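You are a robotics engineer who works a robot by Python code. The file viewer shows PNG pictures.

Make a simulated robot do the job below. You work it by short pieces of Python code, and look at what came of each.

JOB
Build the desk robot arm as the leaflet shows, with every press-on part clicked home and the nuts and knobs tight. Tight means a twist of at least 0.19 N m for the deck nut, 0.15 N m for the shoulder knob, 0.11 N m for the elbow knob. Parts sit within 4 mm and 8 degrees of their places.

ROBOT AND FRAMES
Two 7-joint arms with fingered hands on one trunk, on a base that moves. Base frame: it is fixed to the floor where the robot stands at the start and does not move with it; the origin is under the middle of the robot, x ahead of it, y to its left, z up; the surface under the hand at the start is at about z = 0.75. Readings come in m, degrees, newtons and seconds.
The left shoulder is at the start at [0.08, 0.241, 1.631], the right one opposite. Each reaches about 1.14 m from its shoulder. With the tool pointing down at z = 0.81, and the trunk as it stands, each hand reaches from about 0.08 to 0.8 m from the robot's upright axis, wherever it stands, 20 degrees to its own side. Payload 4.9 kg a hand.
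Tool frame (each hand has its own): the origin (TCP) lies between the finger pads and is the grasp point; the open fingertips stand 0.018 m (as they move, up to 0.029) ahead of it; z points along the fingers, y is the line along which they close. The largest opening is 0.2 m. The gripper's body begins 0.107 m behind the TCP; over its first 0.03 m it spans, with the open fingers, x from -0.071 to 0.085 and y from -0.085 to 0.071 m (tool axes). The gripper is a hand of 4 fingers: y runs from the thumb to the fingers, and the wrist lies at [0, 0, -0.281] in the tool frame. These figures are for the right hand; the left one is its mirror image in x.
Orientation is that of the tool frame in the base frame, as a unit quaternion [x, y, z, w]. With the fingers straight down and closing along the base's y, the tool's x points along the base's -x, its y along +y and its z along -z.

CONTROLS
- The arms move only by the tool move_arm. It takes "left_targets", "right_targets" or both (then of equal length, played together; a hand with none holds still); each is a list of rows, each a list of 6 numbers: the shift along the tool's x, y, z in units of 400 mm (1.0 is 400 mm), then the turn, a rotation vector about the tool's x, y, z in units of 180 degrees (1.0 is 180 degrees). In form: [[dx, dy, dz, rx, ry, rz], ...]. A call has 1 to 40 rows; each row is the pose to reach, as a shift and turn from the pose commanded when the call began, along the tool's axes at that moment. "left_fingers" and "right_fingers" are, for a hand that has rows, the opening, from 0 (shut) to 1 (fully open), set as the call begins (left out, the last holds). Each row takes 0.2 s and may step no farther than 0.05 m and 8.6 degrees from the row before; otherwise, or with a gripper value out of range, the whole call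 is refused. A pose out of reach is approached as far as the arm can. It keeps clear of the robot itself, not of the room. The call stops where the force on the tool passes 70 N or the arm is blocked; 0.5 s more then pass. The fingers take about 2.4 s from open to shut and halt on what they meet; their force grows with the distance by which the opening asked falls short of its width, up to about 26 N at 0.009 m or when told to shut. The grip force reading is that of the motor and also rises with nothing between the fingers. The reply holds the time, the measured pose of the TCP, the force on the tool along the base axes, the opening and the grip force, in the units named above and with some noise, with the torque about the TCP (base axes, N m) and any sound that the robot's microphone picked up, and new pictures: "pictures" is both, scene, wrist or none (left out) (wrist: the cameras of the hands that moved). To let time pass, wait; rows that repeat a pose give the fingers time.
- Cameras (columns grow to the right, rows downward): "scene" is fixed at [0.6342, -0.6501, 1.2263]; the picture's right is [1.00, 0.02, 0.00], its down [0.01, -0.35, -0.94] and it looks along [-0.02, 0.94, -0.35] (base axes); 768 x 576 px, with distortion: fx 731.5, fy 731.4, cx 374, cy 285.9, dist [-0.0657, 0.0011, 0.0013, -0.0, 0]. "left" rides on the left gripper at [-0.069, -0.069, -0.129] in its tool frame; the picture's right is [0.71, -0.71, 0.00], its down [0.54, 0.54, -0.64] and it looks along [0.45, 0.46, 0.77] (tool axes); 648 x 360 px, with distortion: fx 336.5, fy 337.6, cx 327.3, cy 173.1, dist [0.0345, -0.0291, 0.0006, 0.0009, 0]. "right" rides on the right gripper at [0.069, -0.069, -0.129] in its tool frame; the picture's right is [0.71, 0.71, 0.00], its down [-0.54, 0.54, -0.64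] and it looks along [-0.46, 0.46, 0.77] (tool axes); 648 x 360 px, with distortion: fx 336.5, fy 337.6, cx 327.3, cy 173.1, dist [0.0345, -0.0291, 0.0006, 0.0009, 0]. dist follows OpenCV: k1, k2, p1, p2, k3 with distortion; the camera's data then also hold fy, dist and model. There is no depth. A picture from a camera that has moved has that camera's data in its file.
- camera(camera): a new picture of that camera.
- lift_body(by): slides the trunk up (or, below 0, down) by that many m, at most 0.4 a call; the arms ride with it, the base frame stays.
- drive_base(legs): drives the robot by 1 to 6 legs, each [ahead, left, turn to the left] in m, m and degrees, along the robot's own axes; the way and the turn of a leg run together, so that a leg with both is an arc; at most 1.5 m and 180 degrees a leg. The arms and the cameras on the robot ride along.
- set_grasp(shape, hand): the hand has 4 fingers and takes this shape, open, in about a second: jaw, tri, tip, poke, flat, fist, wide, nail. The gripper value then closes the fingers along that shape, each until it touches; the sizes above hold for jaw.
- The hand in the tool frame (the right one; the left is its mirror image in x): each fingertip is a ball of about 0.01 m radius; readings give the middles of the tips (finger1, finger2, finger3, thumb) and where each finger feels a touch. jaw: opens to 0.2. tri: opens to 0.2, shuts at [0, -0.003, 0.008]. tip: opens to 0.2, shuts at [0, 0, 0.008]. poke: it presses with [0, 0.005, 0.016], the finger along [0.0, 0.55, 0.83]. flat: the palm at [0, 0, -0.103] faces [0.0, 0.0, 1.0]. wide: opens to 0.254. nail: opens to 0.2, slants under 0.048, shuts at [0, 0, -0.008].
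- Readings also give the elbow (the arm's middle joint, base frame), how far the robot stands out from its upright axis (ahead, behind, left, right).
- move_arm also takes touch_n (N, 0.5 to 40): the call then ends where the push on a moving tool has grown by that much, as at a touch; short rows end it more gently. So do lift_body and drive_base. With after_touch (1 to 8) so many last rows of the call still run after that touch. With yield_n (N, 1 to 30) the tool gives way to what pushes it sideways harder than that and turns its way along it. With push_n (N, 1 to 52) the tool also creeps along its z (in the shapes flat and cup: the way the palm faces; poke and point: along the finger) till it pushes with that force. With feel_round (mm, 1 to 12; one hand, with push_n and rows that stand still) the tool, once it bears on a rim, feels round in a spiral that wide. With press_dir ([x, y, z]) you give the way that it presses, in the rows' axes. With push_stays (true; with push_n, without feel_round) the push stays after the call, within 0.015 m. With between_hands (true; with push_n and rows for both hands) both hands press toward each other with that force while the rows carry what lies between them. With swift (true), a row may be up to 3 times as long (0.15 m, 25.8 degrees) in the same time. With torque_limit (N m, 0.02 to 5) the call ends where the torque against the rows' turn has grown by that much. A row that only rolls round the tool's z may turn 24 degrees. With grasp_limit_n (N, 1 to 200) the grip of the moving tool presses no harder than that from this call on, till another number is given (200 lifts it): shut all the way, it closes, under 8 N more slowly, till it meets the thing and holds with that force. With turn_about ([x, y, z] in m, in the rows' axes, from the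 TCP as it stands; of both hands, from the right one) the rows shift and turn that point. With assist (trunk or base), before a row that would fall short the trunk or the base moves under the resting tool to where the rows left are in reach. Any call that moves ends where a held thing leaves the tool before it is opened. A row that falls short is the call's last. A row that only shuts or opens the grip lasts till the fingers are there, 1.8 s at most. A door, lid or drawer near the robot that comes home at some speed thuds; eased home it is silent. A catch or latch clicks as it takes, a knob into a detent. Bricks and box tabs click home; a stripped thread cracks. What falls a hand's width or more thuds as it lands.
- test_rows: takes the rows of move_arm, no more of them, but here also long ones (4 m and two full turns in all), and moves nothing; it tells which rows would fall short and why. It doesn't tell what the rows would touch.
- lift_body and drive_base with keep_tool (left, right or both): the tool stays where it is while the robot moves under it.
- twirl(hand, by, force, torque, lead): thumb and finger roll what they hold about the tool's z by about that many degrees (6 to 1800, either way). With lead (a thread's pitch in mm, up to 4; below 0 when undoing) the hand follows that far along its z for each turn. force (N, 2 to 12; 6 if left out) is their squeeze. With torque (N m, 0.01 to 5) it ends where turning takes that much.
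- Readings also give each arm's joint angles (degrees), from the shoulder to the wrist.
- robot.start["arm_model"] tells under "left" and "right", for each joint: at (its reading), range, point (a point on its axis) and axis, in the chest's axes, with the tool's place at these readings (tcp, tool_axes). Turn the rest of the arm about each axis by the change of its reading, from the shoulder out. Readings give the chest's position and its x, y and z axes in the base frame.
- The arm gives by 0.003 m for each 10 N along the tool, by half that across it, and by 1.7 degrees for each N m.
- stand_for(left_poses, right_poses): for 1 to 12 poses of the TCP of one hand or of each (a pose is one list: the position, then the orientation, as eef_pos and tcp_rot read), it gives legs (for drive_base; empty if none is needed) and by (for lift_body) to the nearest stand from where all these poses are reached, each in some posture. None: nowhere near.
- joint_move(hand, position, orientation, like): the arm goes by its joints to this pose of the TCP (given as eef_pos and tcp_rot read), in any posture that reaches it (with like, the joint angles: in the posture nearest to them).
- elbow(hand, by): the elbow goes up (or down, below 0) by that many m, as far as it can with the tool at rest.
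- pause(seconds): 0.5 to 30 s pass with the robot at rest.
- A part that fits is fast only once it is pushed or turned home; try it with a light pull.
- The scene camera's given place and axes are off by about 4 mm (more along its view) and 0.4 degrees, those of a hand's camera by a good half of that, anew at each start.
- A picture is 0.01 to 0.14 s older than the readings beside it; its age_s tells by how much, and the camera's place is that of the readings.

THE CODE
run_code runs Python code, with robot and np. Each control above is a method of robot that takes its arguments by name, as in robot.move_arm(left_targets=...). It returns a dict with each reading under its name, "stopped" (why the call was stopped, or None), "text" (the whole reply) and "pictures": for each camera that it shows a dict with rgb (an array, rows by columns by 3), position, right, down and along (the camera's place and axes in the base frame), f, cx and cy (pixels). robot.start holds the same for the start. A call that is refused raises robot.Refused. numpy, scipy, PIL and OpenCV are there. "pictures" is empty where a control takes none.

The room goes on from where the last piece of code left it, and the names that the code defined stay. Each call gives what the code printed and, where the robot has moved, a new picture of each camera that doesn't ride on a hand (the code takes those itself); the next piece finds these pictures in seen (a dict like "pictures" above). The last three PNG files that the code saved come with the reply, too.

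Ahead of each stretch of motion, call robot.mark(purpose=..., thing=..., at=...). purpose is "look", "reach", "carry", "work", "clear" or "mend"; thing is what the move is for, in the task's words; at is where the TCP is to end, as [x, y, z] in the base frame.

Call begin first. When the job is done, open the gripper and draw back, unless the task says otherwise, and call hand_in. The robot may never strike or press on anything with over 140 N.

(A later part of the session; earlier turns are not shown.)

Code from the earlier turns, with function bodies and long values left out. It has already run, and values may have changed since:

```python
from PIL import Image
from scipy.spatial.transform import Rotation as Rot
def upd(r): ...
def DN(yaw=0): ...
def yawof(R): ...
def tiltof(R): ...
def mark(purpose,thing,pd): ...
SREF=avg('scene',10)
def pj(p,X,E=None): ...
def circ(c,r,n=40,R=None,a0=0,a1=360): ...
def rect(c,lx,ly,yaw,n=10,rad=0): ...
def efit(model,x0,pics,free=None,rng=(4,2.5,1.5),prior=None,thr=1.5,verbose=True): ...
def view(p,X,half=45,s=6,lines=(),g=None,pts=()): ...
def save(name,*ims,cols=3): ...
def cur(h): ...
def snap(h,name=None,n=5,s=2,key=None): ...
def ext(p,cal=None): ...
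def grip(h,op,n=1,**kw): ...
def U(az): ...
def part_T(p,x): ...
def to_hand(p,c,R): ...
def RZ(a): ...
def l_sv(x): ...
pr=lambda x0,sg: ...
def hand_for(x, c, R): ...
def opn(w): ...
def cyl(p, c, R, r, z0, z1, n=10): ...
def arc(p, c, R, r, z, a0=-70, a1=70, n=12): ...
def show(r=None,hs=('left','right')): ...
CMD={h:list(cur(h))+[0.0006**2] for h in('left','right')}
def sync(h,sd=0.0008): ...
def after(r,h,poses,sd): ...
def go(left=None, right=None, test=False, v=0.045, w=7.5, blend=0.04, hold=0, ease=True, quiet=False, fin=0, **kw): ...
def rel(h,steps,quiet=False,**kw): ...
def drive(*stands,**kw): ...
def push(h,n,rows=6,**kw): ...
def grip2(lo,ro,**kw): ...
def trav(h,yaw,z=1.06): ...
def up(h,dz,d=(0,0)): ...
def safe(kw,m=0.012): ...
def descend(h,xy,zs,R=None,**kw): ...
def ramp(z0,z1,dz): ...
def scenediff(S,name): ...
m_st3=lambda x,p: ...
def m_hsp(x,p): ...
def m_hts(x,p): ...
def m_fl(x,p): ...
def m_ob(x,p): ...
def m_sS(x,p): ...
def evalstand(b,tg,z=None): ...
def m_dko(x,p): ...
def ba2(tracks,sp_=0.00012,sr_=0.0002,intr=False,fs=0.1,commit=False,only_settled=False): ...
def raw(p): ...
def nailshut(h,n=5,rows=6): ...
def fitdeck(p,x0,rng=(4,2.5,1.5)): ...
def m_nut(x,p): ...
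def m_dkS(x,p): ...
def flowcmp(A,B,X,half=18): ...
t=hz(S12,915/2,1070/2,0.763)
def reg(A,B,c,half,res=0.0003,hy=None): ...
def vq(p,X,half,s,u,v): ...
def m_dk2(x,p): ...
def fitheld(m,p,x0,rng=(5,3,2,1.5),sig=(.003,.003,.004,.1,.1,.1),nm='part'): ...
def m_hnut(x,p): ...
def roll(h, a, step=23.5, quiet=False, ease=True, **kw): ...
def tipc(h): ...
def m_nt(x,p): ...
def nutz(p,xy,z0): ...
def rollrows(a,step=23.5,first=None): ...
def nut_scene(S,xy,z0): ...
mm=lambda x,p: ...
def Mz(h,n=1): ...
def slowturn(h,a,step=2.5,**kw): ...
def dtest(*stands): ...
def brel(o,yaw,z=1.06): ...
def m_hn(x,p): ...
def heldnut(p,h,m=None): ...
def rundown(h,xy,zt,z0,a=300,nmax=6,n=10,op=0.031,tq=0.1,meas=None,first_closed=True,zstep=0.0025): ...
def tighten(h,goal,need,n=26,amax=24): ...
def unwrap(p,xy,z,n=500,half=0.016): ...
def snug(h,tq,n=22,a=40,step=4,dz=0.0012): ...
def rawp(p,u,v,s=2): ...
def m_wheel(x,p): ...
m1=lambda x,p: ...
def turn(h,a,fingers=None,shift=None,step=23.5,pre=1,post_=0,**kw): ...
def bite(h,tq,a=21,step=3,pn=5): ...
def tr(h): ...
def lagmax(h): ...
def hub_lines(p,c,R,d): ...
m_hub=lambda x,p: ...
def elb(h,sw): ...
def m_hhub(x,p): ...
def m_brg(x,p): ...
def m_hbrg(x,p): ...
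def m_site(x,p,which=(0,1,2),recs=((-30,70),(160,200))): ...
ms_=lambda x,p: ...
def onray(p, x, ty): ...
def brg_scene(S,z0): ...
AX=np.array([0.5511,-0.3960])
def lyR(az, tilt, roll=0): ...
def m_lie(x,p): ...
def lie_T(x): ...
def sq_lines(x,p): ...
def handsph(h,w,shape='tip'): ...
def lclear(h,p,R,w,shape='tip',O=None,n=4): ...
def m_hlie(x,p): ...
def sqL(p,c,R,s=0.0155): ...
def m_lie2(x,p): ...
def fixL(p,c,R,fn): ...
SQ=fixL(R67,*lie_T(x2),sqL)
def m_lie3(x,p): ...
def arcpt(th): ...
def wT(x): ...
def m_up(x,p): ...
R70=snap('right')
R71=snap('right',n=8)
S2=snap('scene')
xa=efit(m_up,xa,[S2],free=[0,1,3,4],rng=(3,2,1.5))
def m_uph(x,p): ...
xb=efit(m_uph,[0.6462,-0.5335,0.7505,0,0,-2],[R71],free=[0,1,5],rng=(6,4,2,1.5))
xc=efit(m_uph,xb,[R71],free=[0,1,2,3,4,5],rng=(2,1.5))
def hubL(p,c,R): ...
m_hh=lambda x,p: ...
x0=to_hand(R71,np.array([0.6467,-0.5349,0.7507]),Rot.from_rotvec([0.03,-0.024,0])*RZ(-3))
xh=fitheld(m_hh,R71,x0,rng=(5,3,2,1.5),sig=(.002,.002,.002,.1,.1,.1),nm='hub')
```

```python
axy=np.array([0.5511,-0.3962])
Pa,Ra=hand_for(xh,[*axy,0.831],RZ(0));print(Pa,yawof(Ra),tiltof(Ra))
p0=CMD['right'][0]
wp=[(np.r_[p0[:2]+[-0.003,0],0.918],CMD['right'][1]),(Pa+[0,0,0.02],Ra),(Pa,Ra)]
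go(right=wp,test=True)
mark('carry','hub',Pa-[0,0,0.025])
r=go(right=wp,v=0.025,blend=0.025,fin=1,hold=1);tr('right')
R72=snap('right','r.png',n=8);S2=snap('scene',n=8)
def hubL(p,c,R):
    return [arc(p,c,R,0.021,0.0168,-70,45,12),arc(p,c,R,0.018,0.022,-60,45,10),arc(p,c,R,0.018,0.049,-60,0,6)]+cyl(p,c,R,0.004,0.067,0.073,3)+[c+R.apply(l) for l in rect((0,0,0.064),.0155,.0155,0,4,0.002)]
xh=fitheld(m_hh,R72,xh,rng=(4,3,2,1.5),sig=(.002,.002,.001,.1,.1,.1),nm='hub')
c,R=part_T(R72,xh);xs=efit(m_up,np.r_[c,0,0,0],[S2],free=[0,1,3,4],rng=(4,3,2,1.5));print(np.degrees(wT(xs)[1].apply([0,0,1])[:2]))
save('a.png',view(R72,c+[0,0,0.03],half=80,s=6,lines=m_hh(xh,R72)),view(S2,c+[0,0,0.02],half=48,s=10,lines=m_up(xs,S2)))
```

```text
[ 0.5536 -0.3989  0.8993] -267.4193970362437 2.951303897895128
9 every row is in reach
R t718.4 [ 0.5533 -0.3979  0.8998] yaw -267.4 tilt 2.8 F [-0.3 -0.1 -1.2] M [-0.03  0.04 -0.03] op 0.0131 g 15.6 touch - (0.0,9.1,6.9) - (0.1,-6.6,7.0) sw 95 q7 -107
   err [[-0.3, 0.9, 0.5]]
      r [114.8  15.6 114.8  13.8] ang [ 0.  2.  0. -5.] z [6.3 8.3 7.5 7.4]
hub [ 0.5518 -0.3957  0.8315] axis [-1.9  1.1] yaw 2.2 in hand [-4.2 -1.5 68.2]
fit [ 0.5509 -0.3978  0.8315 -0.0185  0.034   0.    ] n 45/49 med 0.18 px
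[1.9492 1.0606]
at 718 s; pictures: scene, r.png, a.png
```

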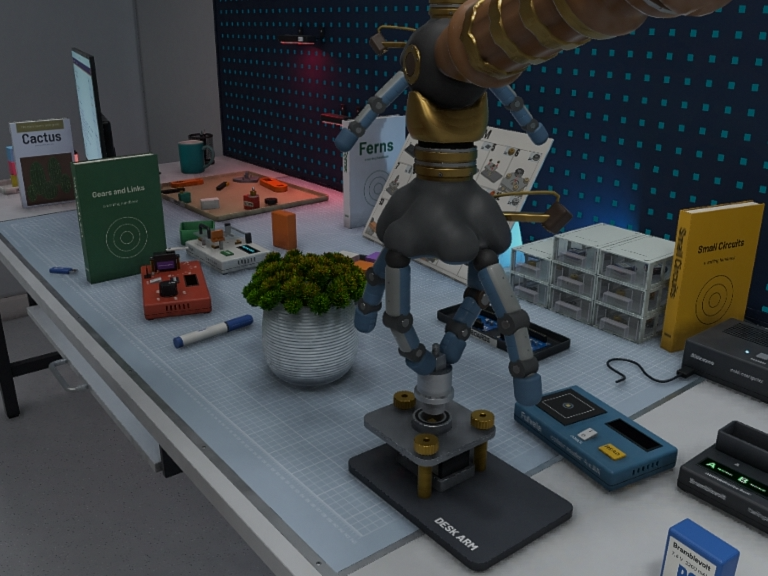

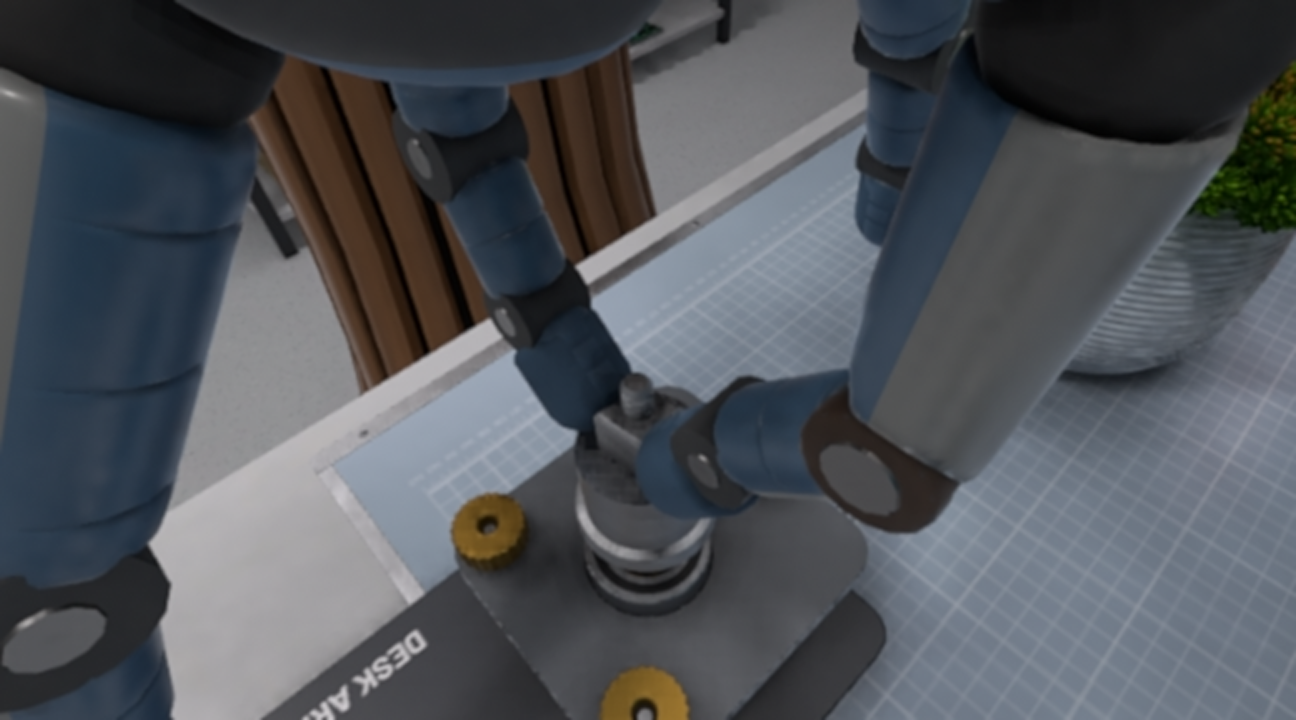

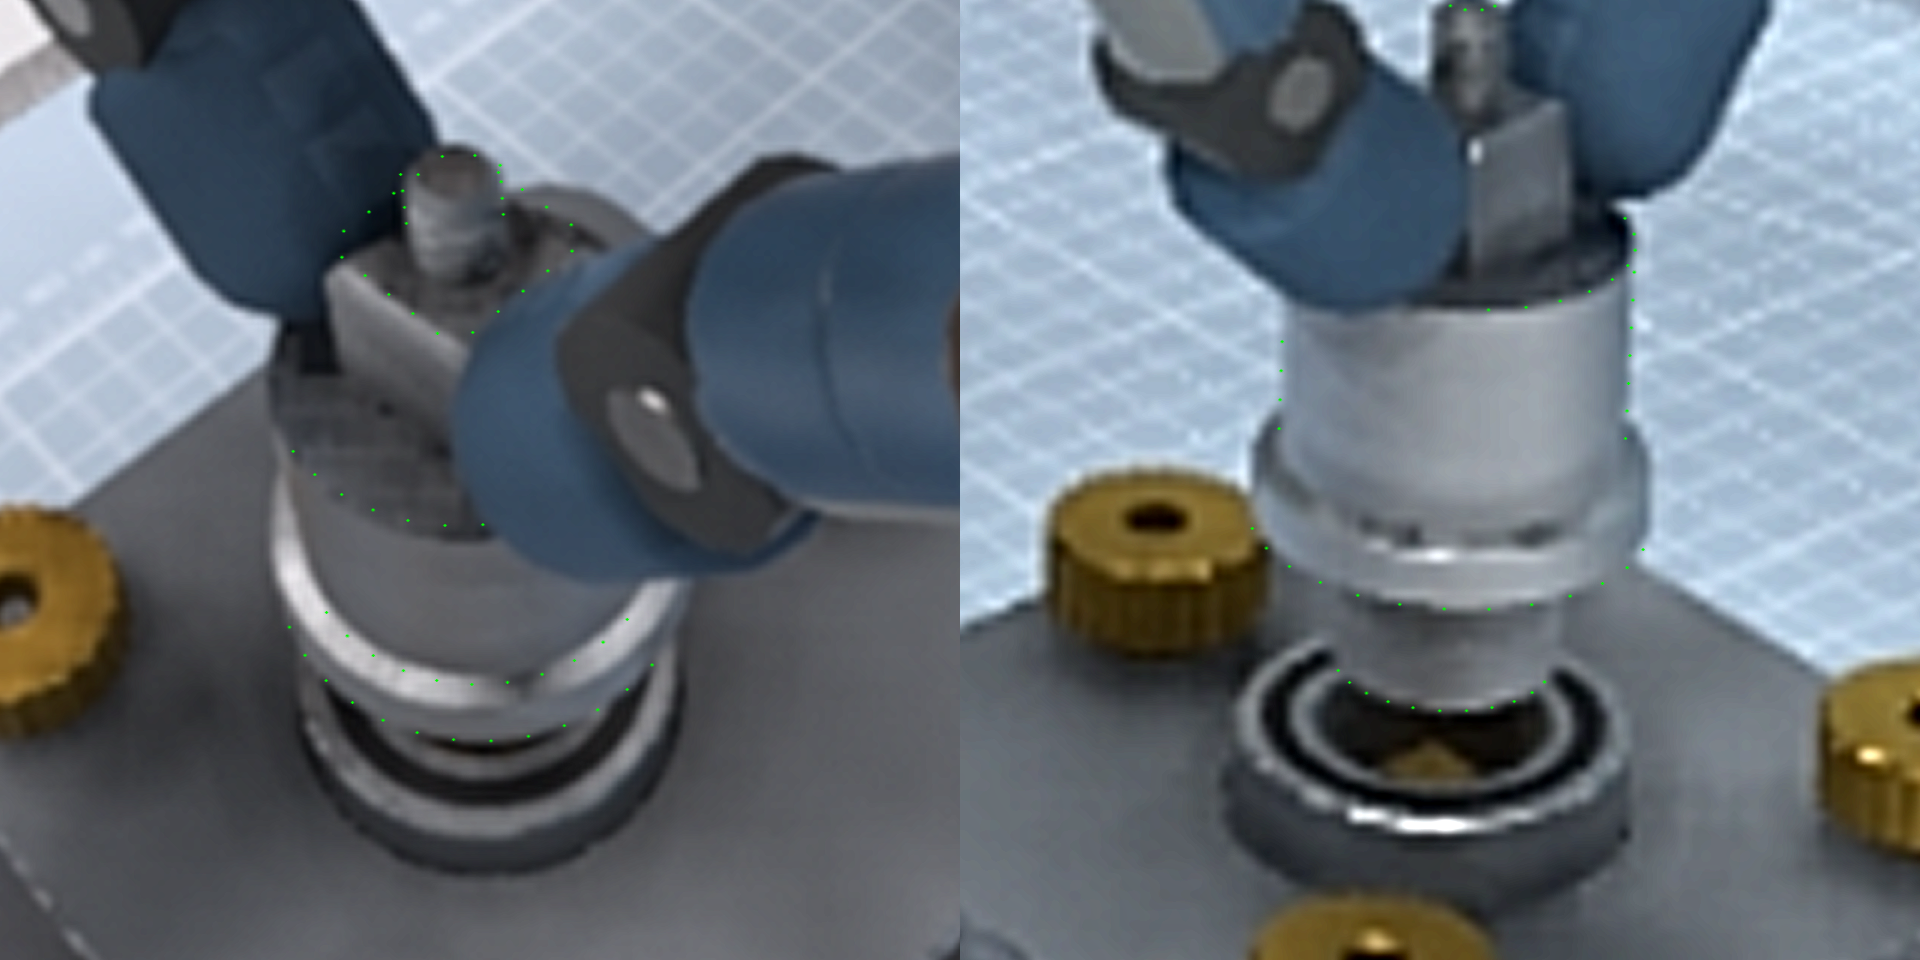

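```python
p=CMD['right'][0];xy=p[:2]+0.0011*U(142)[:2]
r=descend('right',xy,ramp(p[2],0.8745,0.002),touch_n=3)
print('hub bottom',cur('right')[0][2]-0.0682)
R73=snap('right',n=5);S2=snap('scene',n=5);c=np.r_[axy,cur('right')[0][2]-0.0682]
save('a.png',view(R73,c+[0,0,0.03],half=80,s=6),view(S2,c+[0,0,0.03],half=48,s=10))
```

```text
STOPPED: stopped in row 10 (right hand): the force on the tool changed by as much as was asked; the commanded pose now lies on the row's line, as far along as the tool got
R t720.9 [ 0.5527 -0.3978  0.8841] yaw -267.2 tilt 3.0 F [ 0.2  0.6 -0.8] M [-0.04  0.02  0.01] op 0.0132 g 16.2 touch - (-0.2,8.0,7.5) - (-0.1,-8.1,6.8) sw 95 q7 -108
hub bottom 0.815903765816728
at 721 s; pictures: scene, a.png
```

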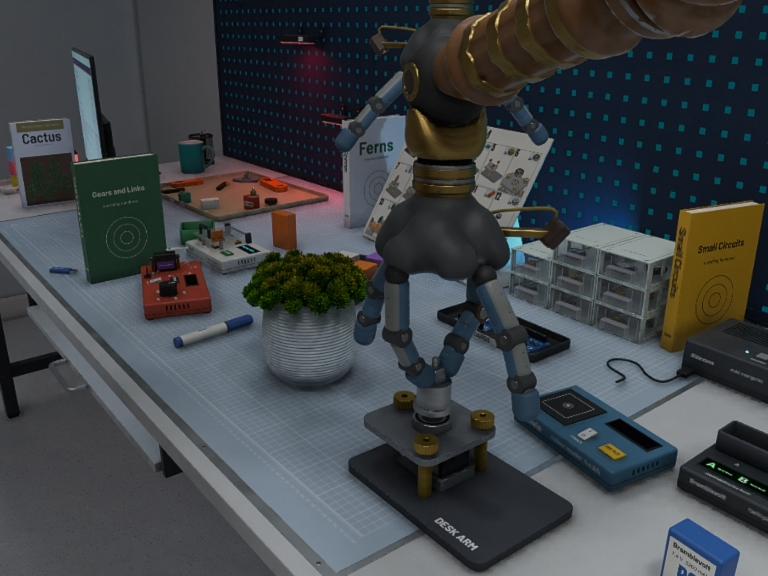

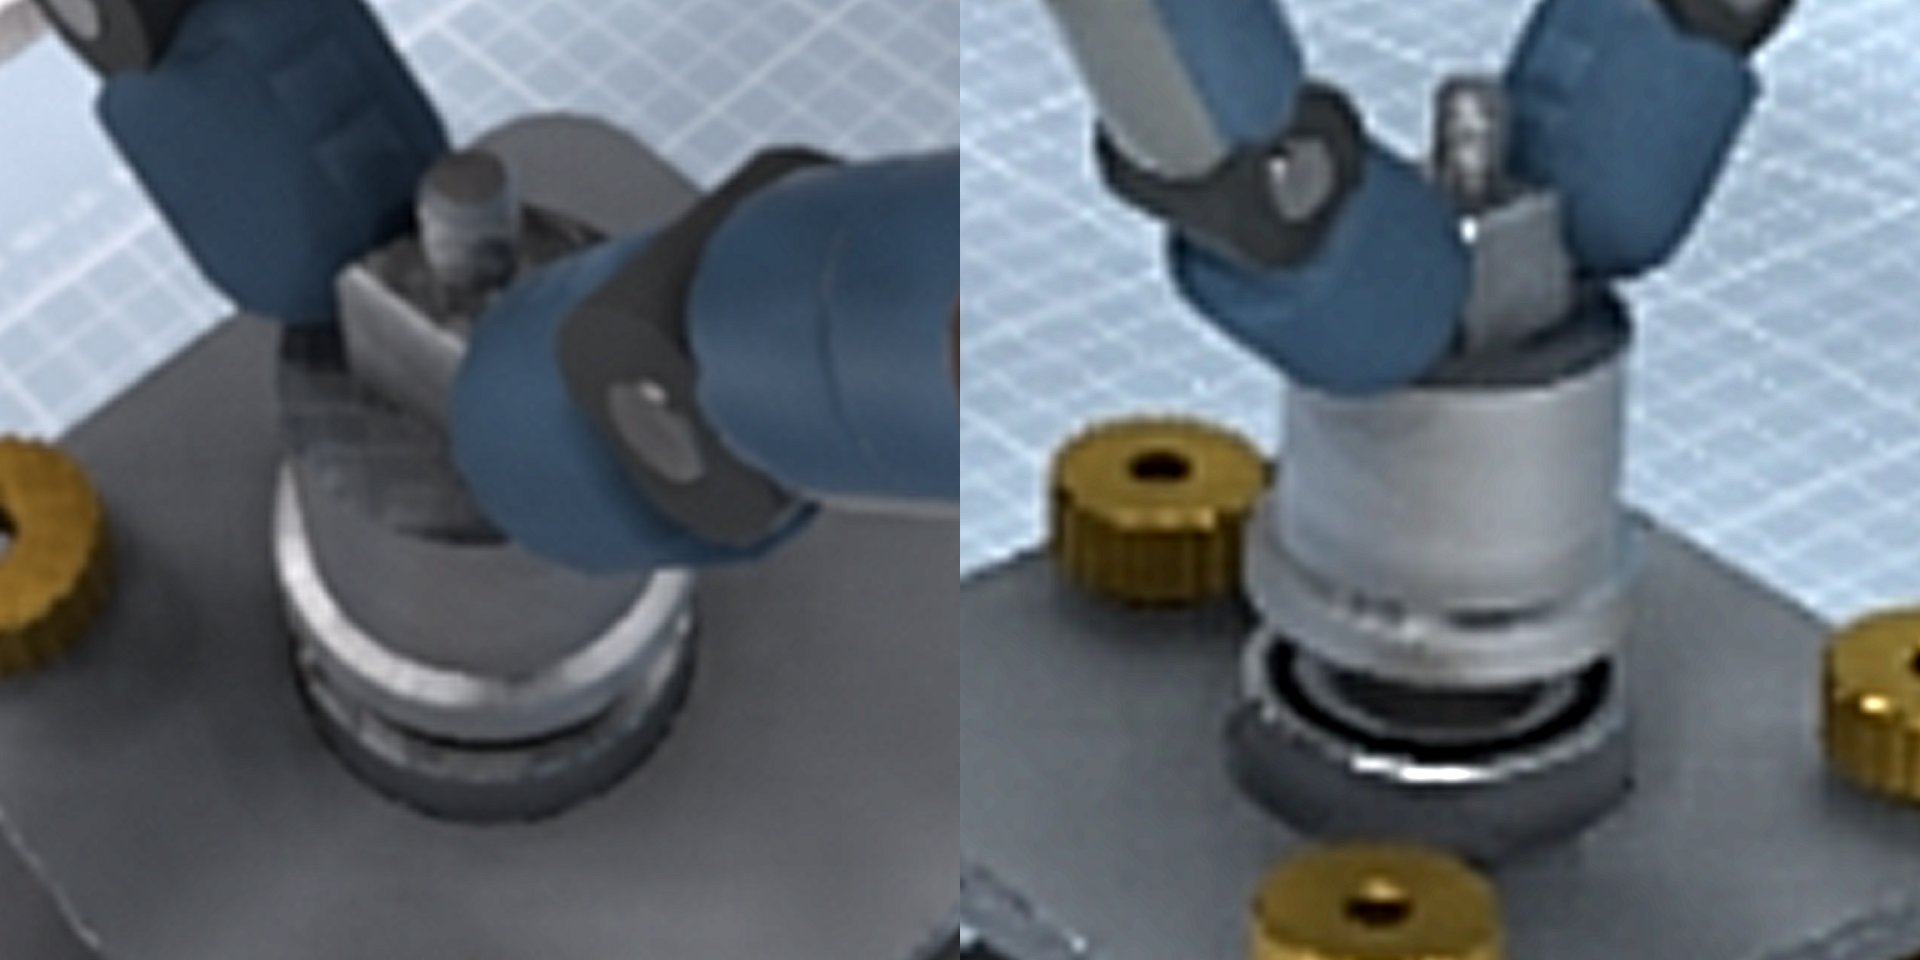

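```python
mark('work','hub',[*axy,0.875])
p=CMD['right'][0];xy=p[:2]+0.0008*U(142)[:2]
r=descend('right',xy,ramp(p[2],0.8735,0.0012),touch_n=6)
print('hub bottom',cur('right')[0][2]-0.0682);tr('right')
R73=snap('right',n=5);S2=snap('scene',n=5);c=np.r_[axy,cur('right')[0][2]-0.0682]
save('a.png',view(R73,c+[0,0,0.03],half=80,s=6),view(S2,c+[0,0,0.03],half=48,s=10))
```

```text
R t723.0 [ 0.5522 -0.3972  0.8757] yaw -267.3 tilt 2.9 F [-0.6 -0.1  3.3] M [ 0.02  0.05 -0.06] op 0.0133 g 16.1 touch - (-1.7,7.8,6.4) - (-0.1,-8.1,7.6) sw 95 q7 -108
hub bottom 0.8075114801664166
      r [114.8  14.9 114.8  13.1] ang [ 0.  2.  0. -2.] z [6.3 7.4 7.5 7. ]
at 723 s; pictures: scene, a.png
```

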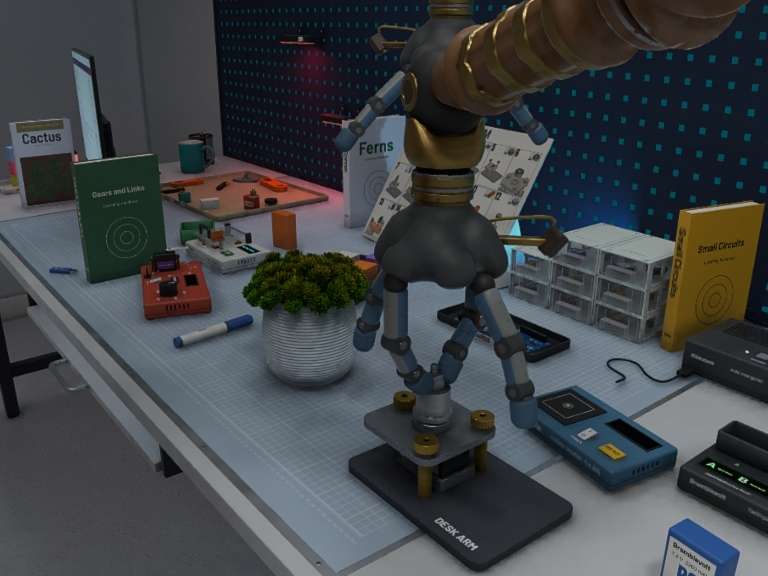

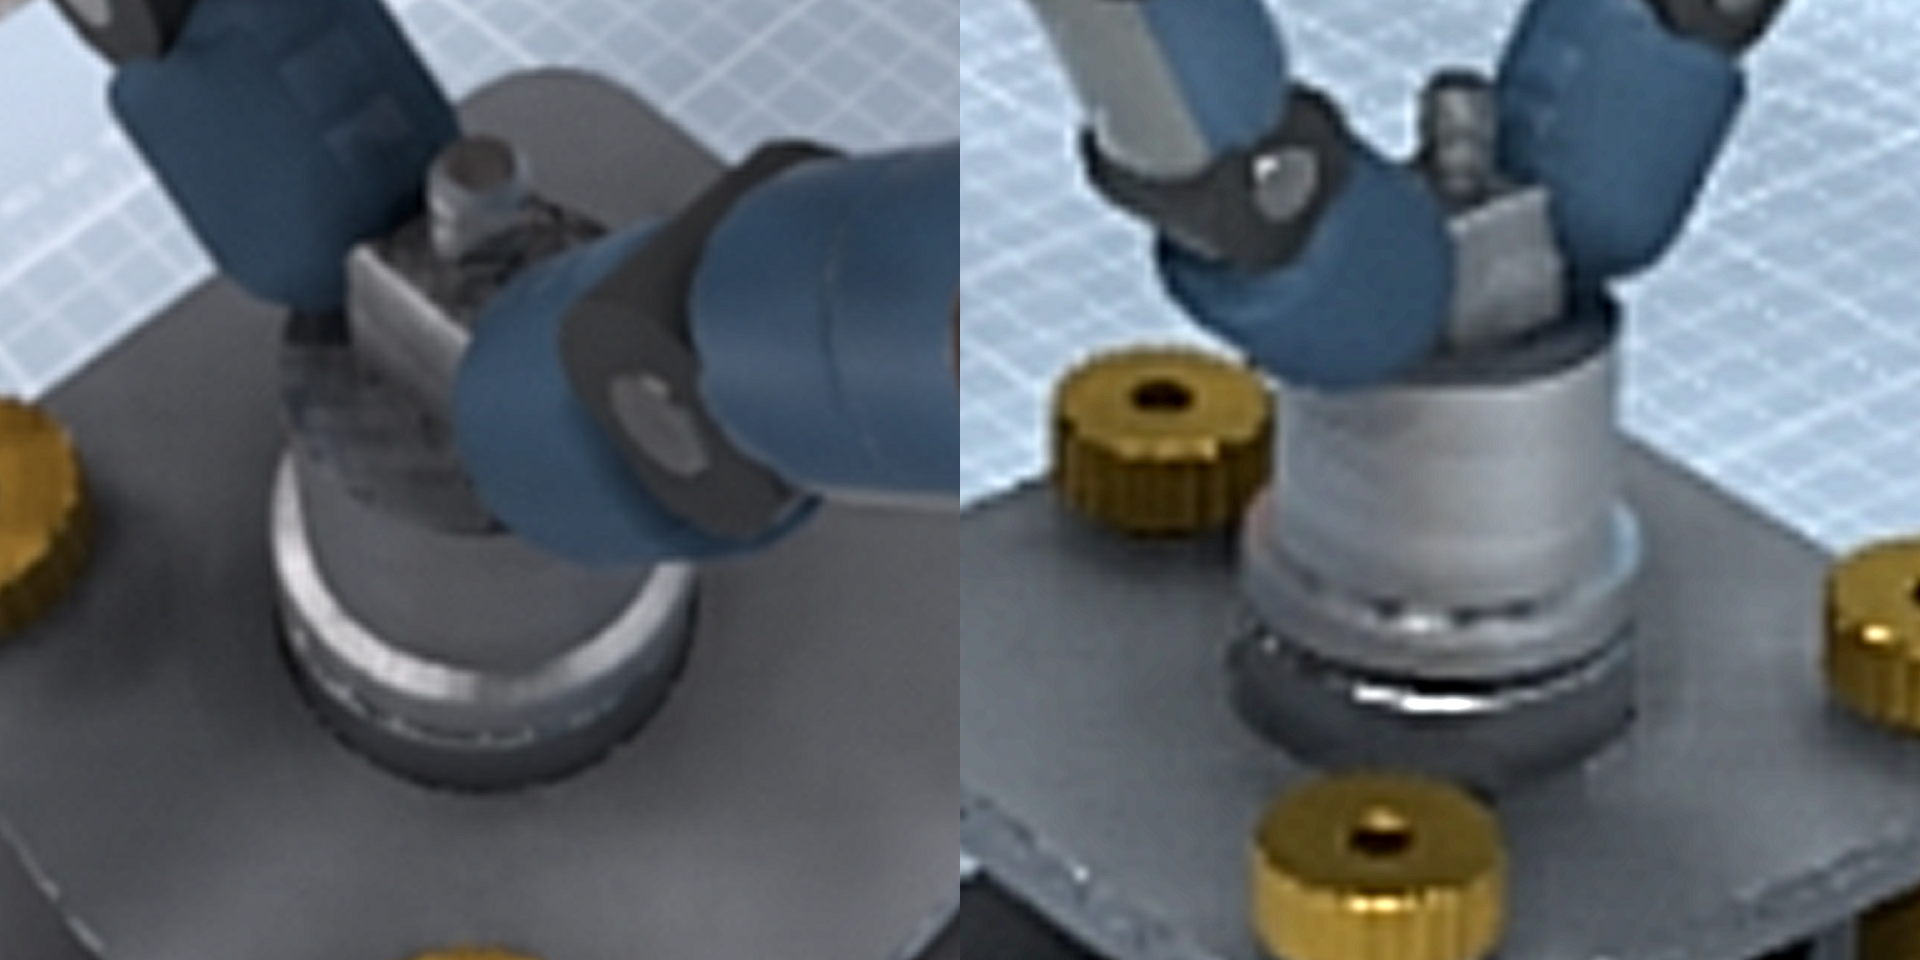

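```python
S3=S2
r=push('right',25,rows=6);tr('right');print(r['text'][:600])
R73=snap('right',n=5);S2=snap('scene',n=5)
save('a.png',view(R73,c+[0,0,0.03],half=80,s=6),view(S2,c+[0,0,0.03],half=48,s=10))
print(flowcmp(S3,S2,c+[-0.011,-0.014,0.02],half=8),flowcmp(SREF,S2,t))
```

```text
* heard : snap
R t724.5 [ 0.5521 -0.3988  0.8737] yaw -267.4 tilt 2.9 F [-2.4 -2.7 19.4] M [ 0.04  0.07 -0.09] op 0.0147 g 16.2 touch - (-2.5,10.0,10.2) - (-2.0,-9.5,9.5) sw 95 q7 -108
   F now [-2.9 -5.1 22.1]
      r [114.8  14.9 114.8  11.6] ang [ 0.  2.  0. -2.] z [6.3 7.  7.5 5.3]
t: 724.5
left_eef_pos: [0.7085, 0.3806, 1.0419]
left_tcp_rot: [0.987, 0.158, -0.007, 0.004]
left_force: [-0.8, -0.5, -0.4]
left_mean force: [0.05, 0.09, -0.04]
left_moment: [0.01, -0.02, 0.0]
left_opening: 0.0129
left_grip_force: 0.1
left_shape: tip
left_fingertips: [[-0.1459, 0.0005, -0.0131], [-0.0002, 0.0169, 0.0082], [0.1462, -0.0002, -0.0134], [0.0002, -0.016, 0.0082]]
left_joint angles: [46.3, 89.4, -104.8, 104.8, 86.3, -76.1, -37.8]
left_elbow: [0.3519, 0.5704, 1.4278]
right_eef_pos: [0.6787, 0.0313, 0.8738]
right_tcp_rot: [0.91, -0.415, 0.003, 0.025]
right_force: [0.9, -5.8, 22.1]
righ
(array([ 0.15, -0.02], dtype=float32), 0.827) (array([-0.39, -0.53], dtype=float32), 0.981)
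at 725 s; pictures: scene, a.png
```

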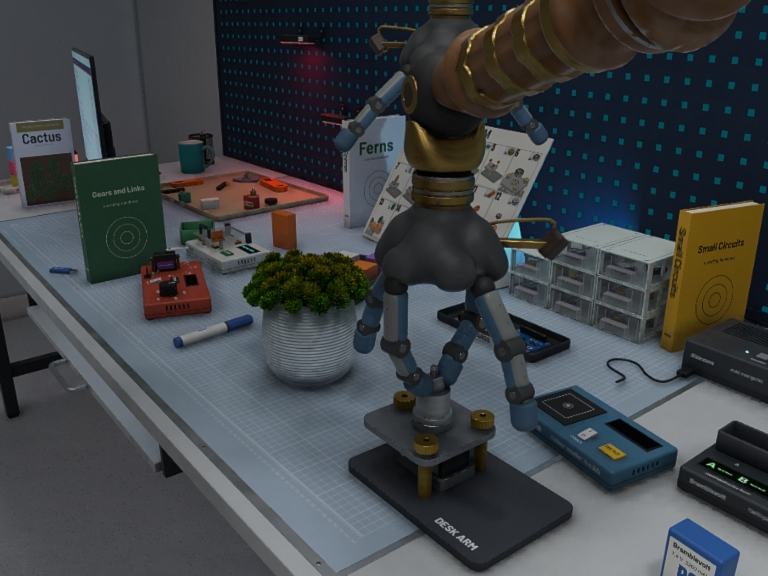

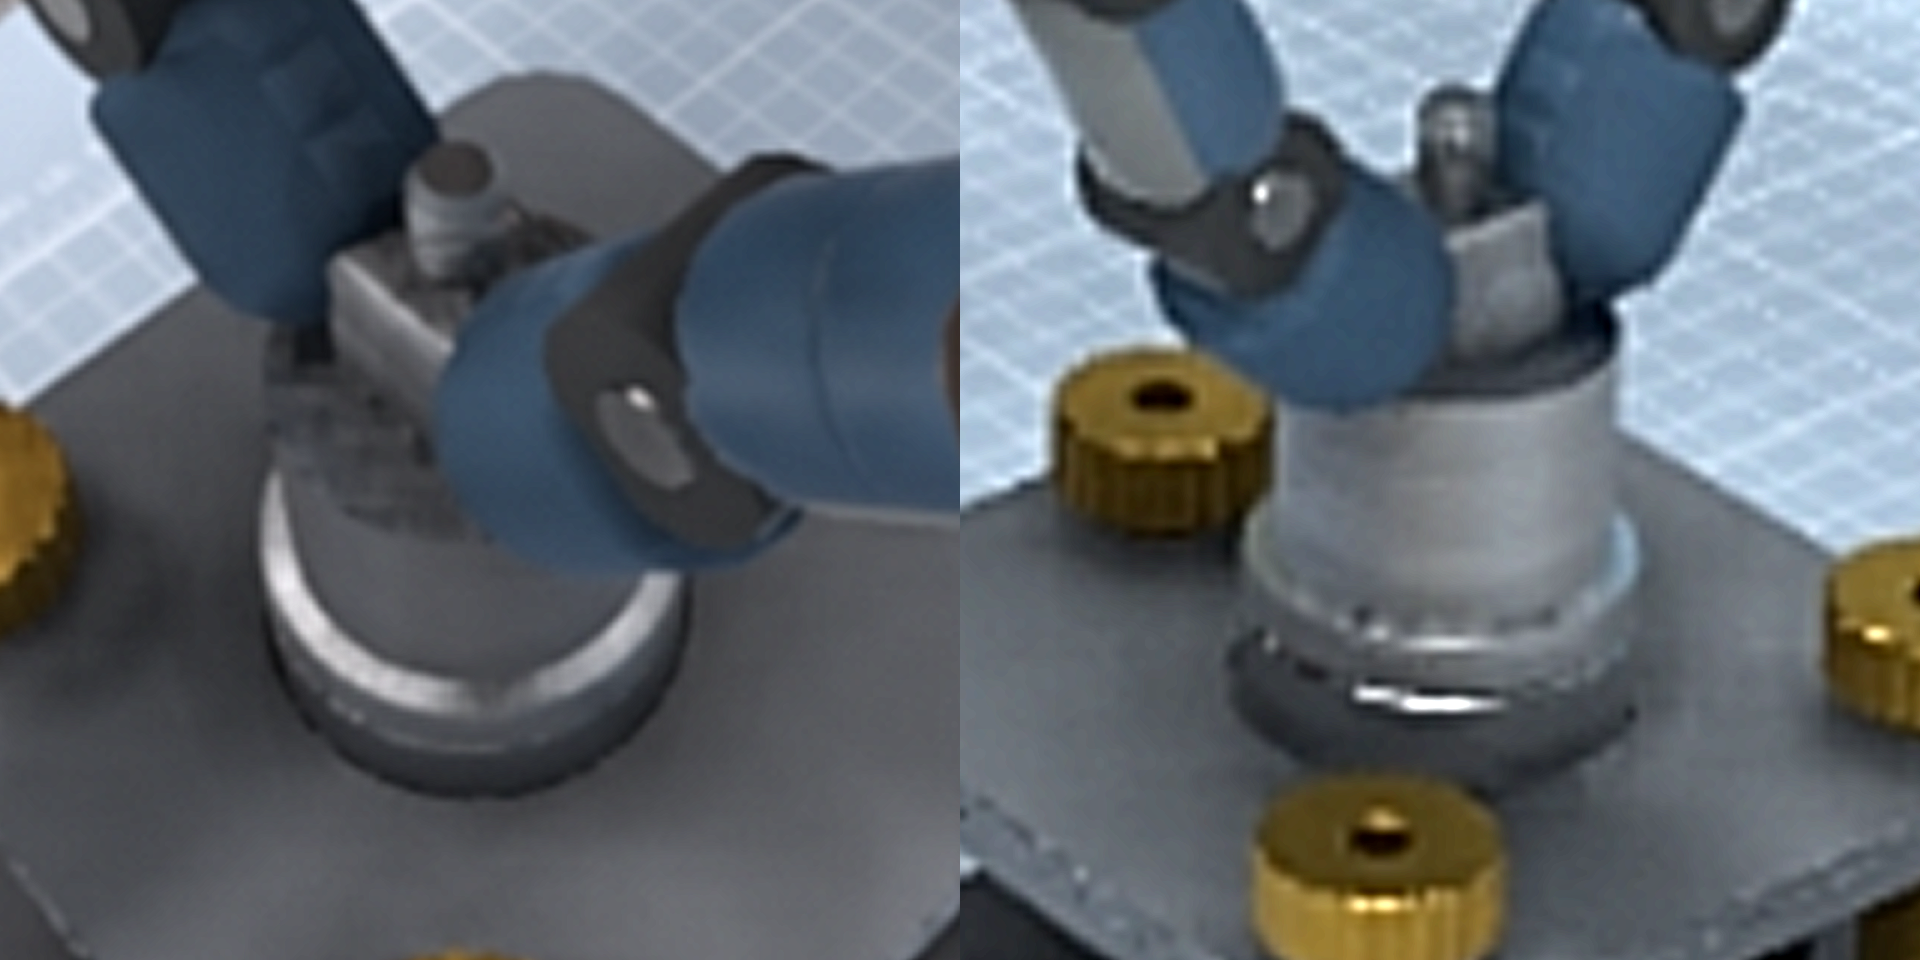

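```python
pt,Rt=trav('right',45);print(pt)
mark('clear','hub',pt)
r=rel('right',[(0,0,0.004),(0,0,0.007)])
p=CMD['right'][0]
wp=[(p+[0,0,0.004],CMD['right'][1]),(p+[0,0,0.05],DN(92)),(pt,DN(75))]
r=upd(robot.move_arm(right_targets=[[0]*6],right_fingers=opn(0.04)));show(r,('right',));sync('right')
safe(dict(right=wp))
r=go(right=wp,v=0.035)
S2=snap('scene',n=8);print(flowcmp(SREF,S2,t))
def m_hs(x,p):
    c,R=wT(x);L=cyl(p,c,R,0.018,0.026,0.046,6)+[arc(p,c,R,0.018,0.049,-180,180,24),arc(p,c,R,0.021,0.022,-90,90,10)]+cyl(p,c,R,0.004,0.067,0.073,3)
    return L+[c+R.apply(l) for l in SQ]
x0=np.r_[axy,0.8065,0,0,0];SQ=fixL(S2,*wT(x0),sqL)
xs=efit(m_hs,x0,[S2],free=[0,1,2,5],rng=(3,2,1.5),prior=pr(x0,(.001,.001,.002,1,1,5)))
save('a.png',view(S2,np.r_[axy,0.85],half=48,s=10),view(S2,np.r_[axy,0.85],half=48,s=10,lines=m_hs(xs,S2)))
```

```text
[ 0.6703 -0.4532  1.06  ]
R t725.2 [ 0.5533 -0.3972  0.8734] yaw -267.3 tilt 2.9 F [-2.2 -2.2  3.1] M [-0.    0.03 -0.07] op 0.0141 g 15.9 touch - (0.8,7.5,6.6) - (0.5,-8.0,5.6) sw 95 q7 -108
R t727.7 [ 0.5508 -0.3987  0.8763] yaw -267.4 tilt 2.8 F [-0.1 -0.2 -0.2] M [-0.02  0.   -0.03] op 0.0397 g 0.0  sw 95 q7 -108
 check right ('plant', 0.076) monitor 0.841 ikerr 0.00 q [  39   88 -101  111   83  -80 -106]
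8 every row is in reach
R t730.0 [ 0.6718 -0.4498  1.0558] yaw 74.9 tilt 0.1 F [-0.7  0.9 -0.5] M [-0.01 -0.    0.  ] op 0.0398 g 0.1  sw 94 q7 -105
   err [[1.5, 3.4, -4.2]]
(array([-0.41, -0.55], dtype=float32), 0.978)
fit [ 0.5511 -0.3965  0.8069  0.      0.      1.9675] n 63/72 med 0.19 px
at 730 s; pictures: scene, a.png
```

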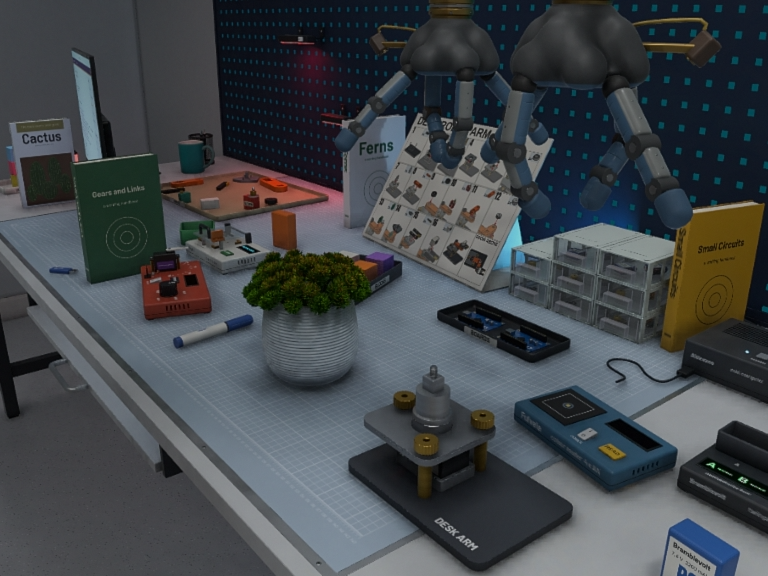

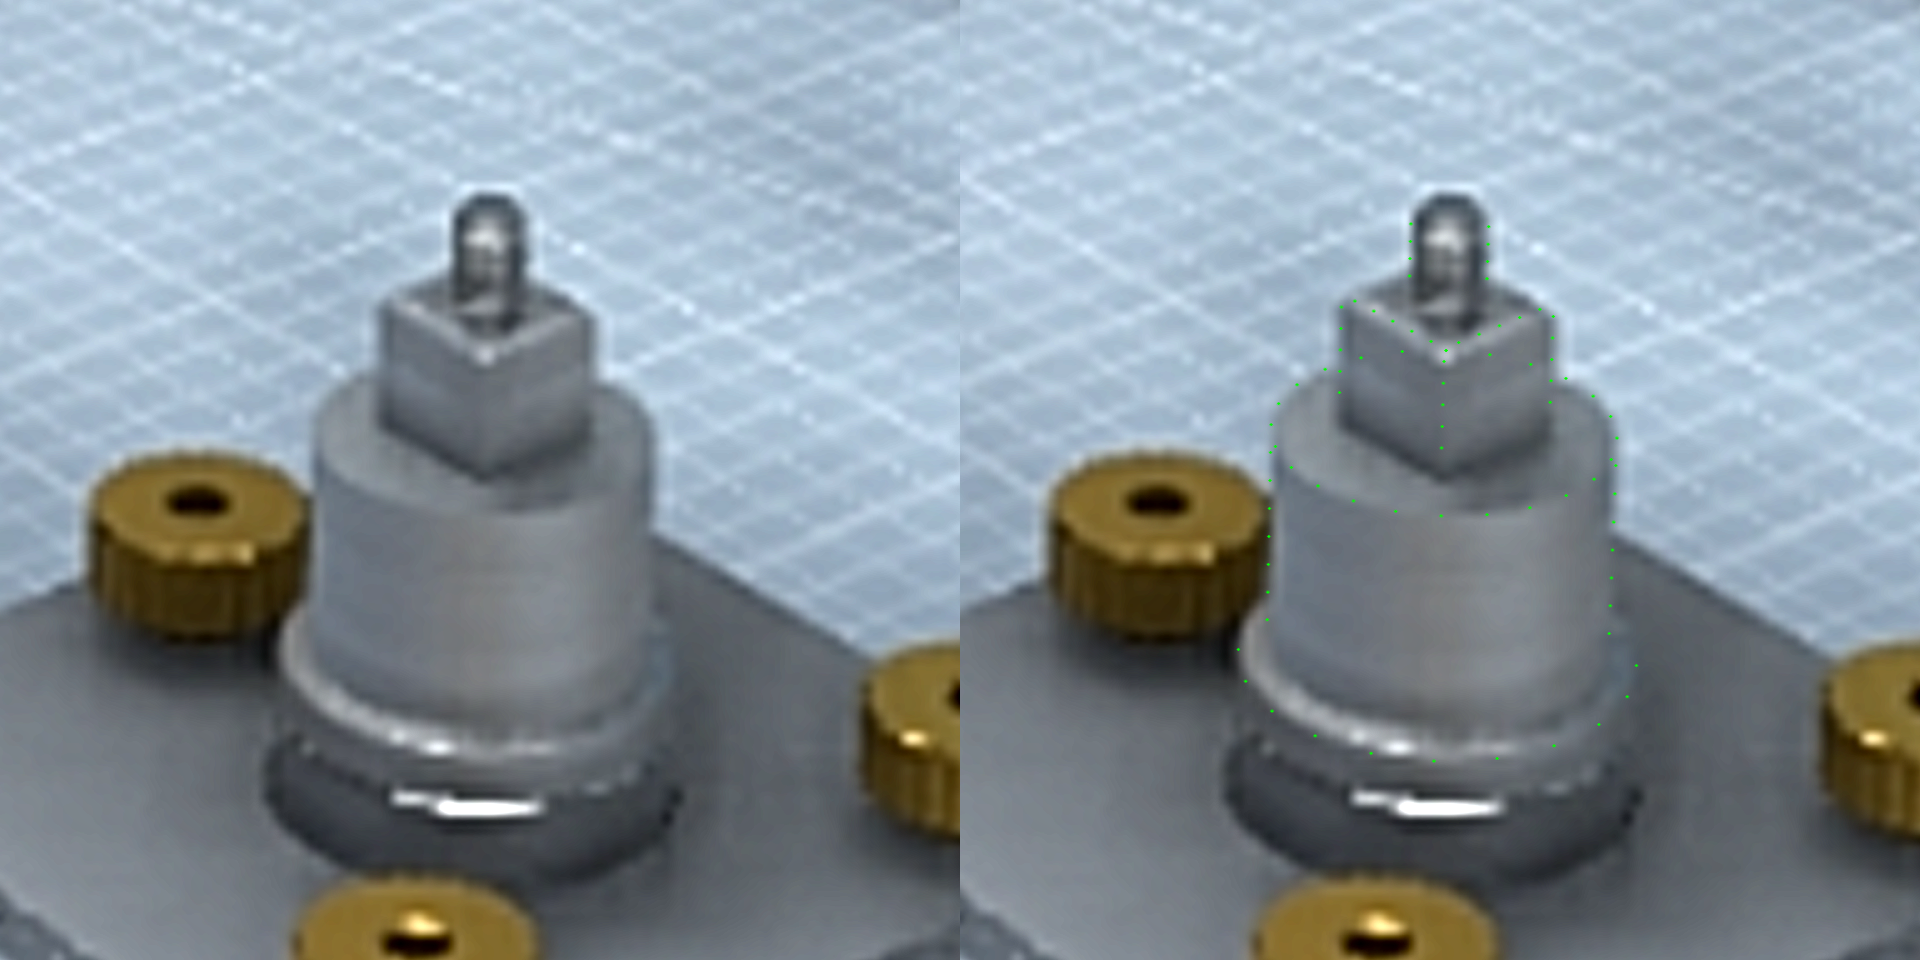

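```python
im=Image.open('leaf.png');print(im.size)
if im.size[0]>2000: im=im.resize((1990,int(im.size[1]*1990/im.size[0])))
im.save('b.png')
im=Image.open('tray.png');print(im.size);im.save('c.png')
cands=[]
for k,v in list(globals().items()):
    if isinstance(v,dict) and 'rgb' in v and v.get('cam') in('right','left') and 't' in v:
        o=ext(v)[1]
        if o[1]>0.5: cands.append((v['t'],k,o.round(2),[(u.round()) for u in pj(v,np.array([[1.11,0.93,0.77],[1.005,0.76,0.77]]))]))
for c in sorted(cands,key=lambda c:c[0]): print(c)
```

```text
(1260, 1200)
(1470, 630)
(50.5, 'L10', array([0.85, 1.08, 1.2 ]), [array([276., 142.]), array([137., 108.])])
(50.5, 'R5', array([0.77, 0.52, 1.2 ]), [array([352., 238.]), array([330., 161.])])
(53.2, 'R6', array([0.84, 0.61, 1.11]), [array([435., 229.]), array([377., 134.])])
(55.6, 'R7', array([0.92, 0.7 , 0.97]), [array([544., 224.]), array([397.,  83.])])
(58.6, 'R8', array([0.92, 0.7 , 0.93]), [array([574., 268.]), array([410., 123.])])
(62.8, 'L11', array([0.94, 0.75, 0.97]), [array([623.,  70.]), array([348.,  -8.])])
(66.5, 'L12', array([1.  , 0.78, 0.91]), [array([687.,  51.]), array([246., -88.])])
(70.4, 'L13', array([0.82, 0.95, 1.19]), [array([207.,  97.]), array([ 58., -41.])])
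(123.7, 'L16', array([1.04, 1.09, 0.97]), [array([-99., -99.]), array([-99., -99.])])
(123.7, 'R13', array([0.83, 0.65, 0.98]), [array([327., 314.]), array([274., 198.])])
(128.2, 'L17', array([1.04, 1.09, 0.92]), [array([-99., -99.]), array([-99., -99.])])
(128.2, 'R14', array([0.83, 0.65, 0.93]), [array([330., 356.]), array([267., 244.])])
(176.9, 'L21', array([1.01, 0.8 , 0.96]), [array([148., 134.]), array([ 344., -232.])])
(176.9, 'R17', array([0.76, 0.57, 1.18]), [array([427., 227.]), array([376., 152.])])
(179.9, 'L22', array([1.01, 0.8 , 0.9 ]), [array([106., 191.]), array([-99., -99.])])
(182.4, 'L23', array([1.01, 0.8 , 0.91]), [array([116., 178.]), array([-99., -99.])])
(189.4, 'L24', array([1.01, 0.8 , 0.97]), [array([157., 123.]), array([ 344., -228.])])
(198.8, 'R18', array([0.77, 0.57, 1.18]), [array([427., 227.]), array([376., 152.])])
(204.4, 'L29', array([1.01, 0.8 , 0.92]), [array([120., 164.]), array([-99., -99.])])
(212.1, 'L30', array([1.01, 0.8 , 0.91]), [array([104., 184.]), array([-99., -99.])])
(214.5, 'L31', array([1.  , 0.79, 0.97]), [array([158., 133.]), array([ 320., -196.])])
(214.5, 'R19', array([0.77, 0.57, 1.18]), [array([427., 227.]), array([376., 152.])])
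(220.1, 'L25', array([1.03, 0.82, 0.9 ]), [array([124., 148.]), array([-99., -99.])])
(222.2, 'L26', array([1.03, 0.82, 0.88]), [array([108., 170.]), array([-99., -99.])])
(225.1, 'L27', array([1.03, 0.82, 0.89]), [array([113., 164.]), array([-99., -99.])])
(227.7, 'L28', array([1.03, 0.82, 0.9 ]), [array([124., 150.]), array([-99., -99.])])
(233.2, 'L32', array([0.82, 1.19, 1.18]), [array([198., 171.]), array([ 53., 130.])])
(237.3, 'R20', array([0.8 , 0.89, 0.93]), [array([228., 306.]), array([  3., 166.])])
(240.7, 'R21', array([0.8 , 0.89, 0.89]), [array([218., 356.]), array([-52., 218.])])
(372.6, 'R35', array([0.86, 0.73, 1.19]), [array([158.,  94.]), array([191., -67.])])
(375.8, 'L38', array([0.92, 1.1 , 0.93]), [array([124., 243.]), array([-99., -99.])])
(383.4, 'L39', array([0.82, 1.23, 1.19]), [array([-99., -99.]), array([-99., -99.])])
(386.3, 'R36', array([0.88, 0.94, 0.94]), [array([-99., -99.]), array([-99., -99.])])
(389.6, 'R37', array([0.88, 0.94, 0.9 ]), [array([-99., -99.]), array([-99., -99.])])
(393.1, 'R38', array([0.95, 0.78, 1.19]), [array([-99., -99.]), array([ 322., -201.])])
(641.8, 'R55', array([0.83, 0.54, 1.19]), [array([257., 222.]), array([266., 130.])])
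(647.4, 'R56', array([0.81, 0.66, 0.99]), [array([213., 302.]), array([179., 175.])])
(647.4, 'L55', array([0.87, 1.12, 1.13]), [array([389., 168.]), array([262., 208.])])
(651.3, 'R57', array([0.81, 0.66, 0.93]), [array([206., 345.]), array([155., 222.])])
(656.0, 'L56', array([0.86, 1.09, 0.93]), [array([706., 199.]), array([478., 325.])])
(659.2, 'L57', array([0.86, 1.08, 0.9 ]), [array([744., 231.]), array([490., 357.])])
(662.6, 'L58', array([1.02, 1.04, 1.19]), [array([468., -78.]), array([445., 103.])])
at 730 s; pictures: b.png, c.png
```

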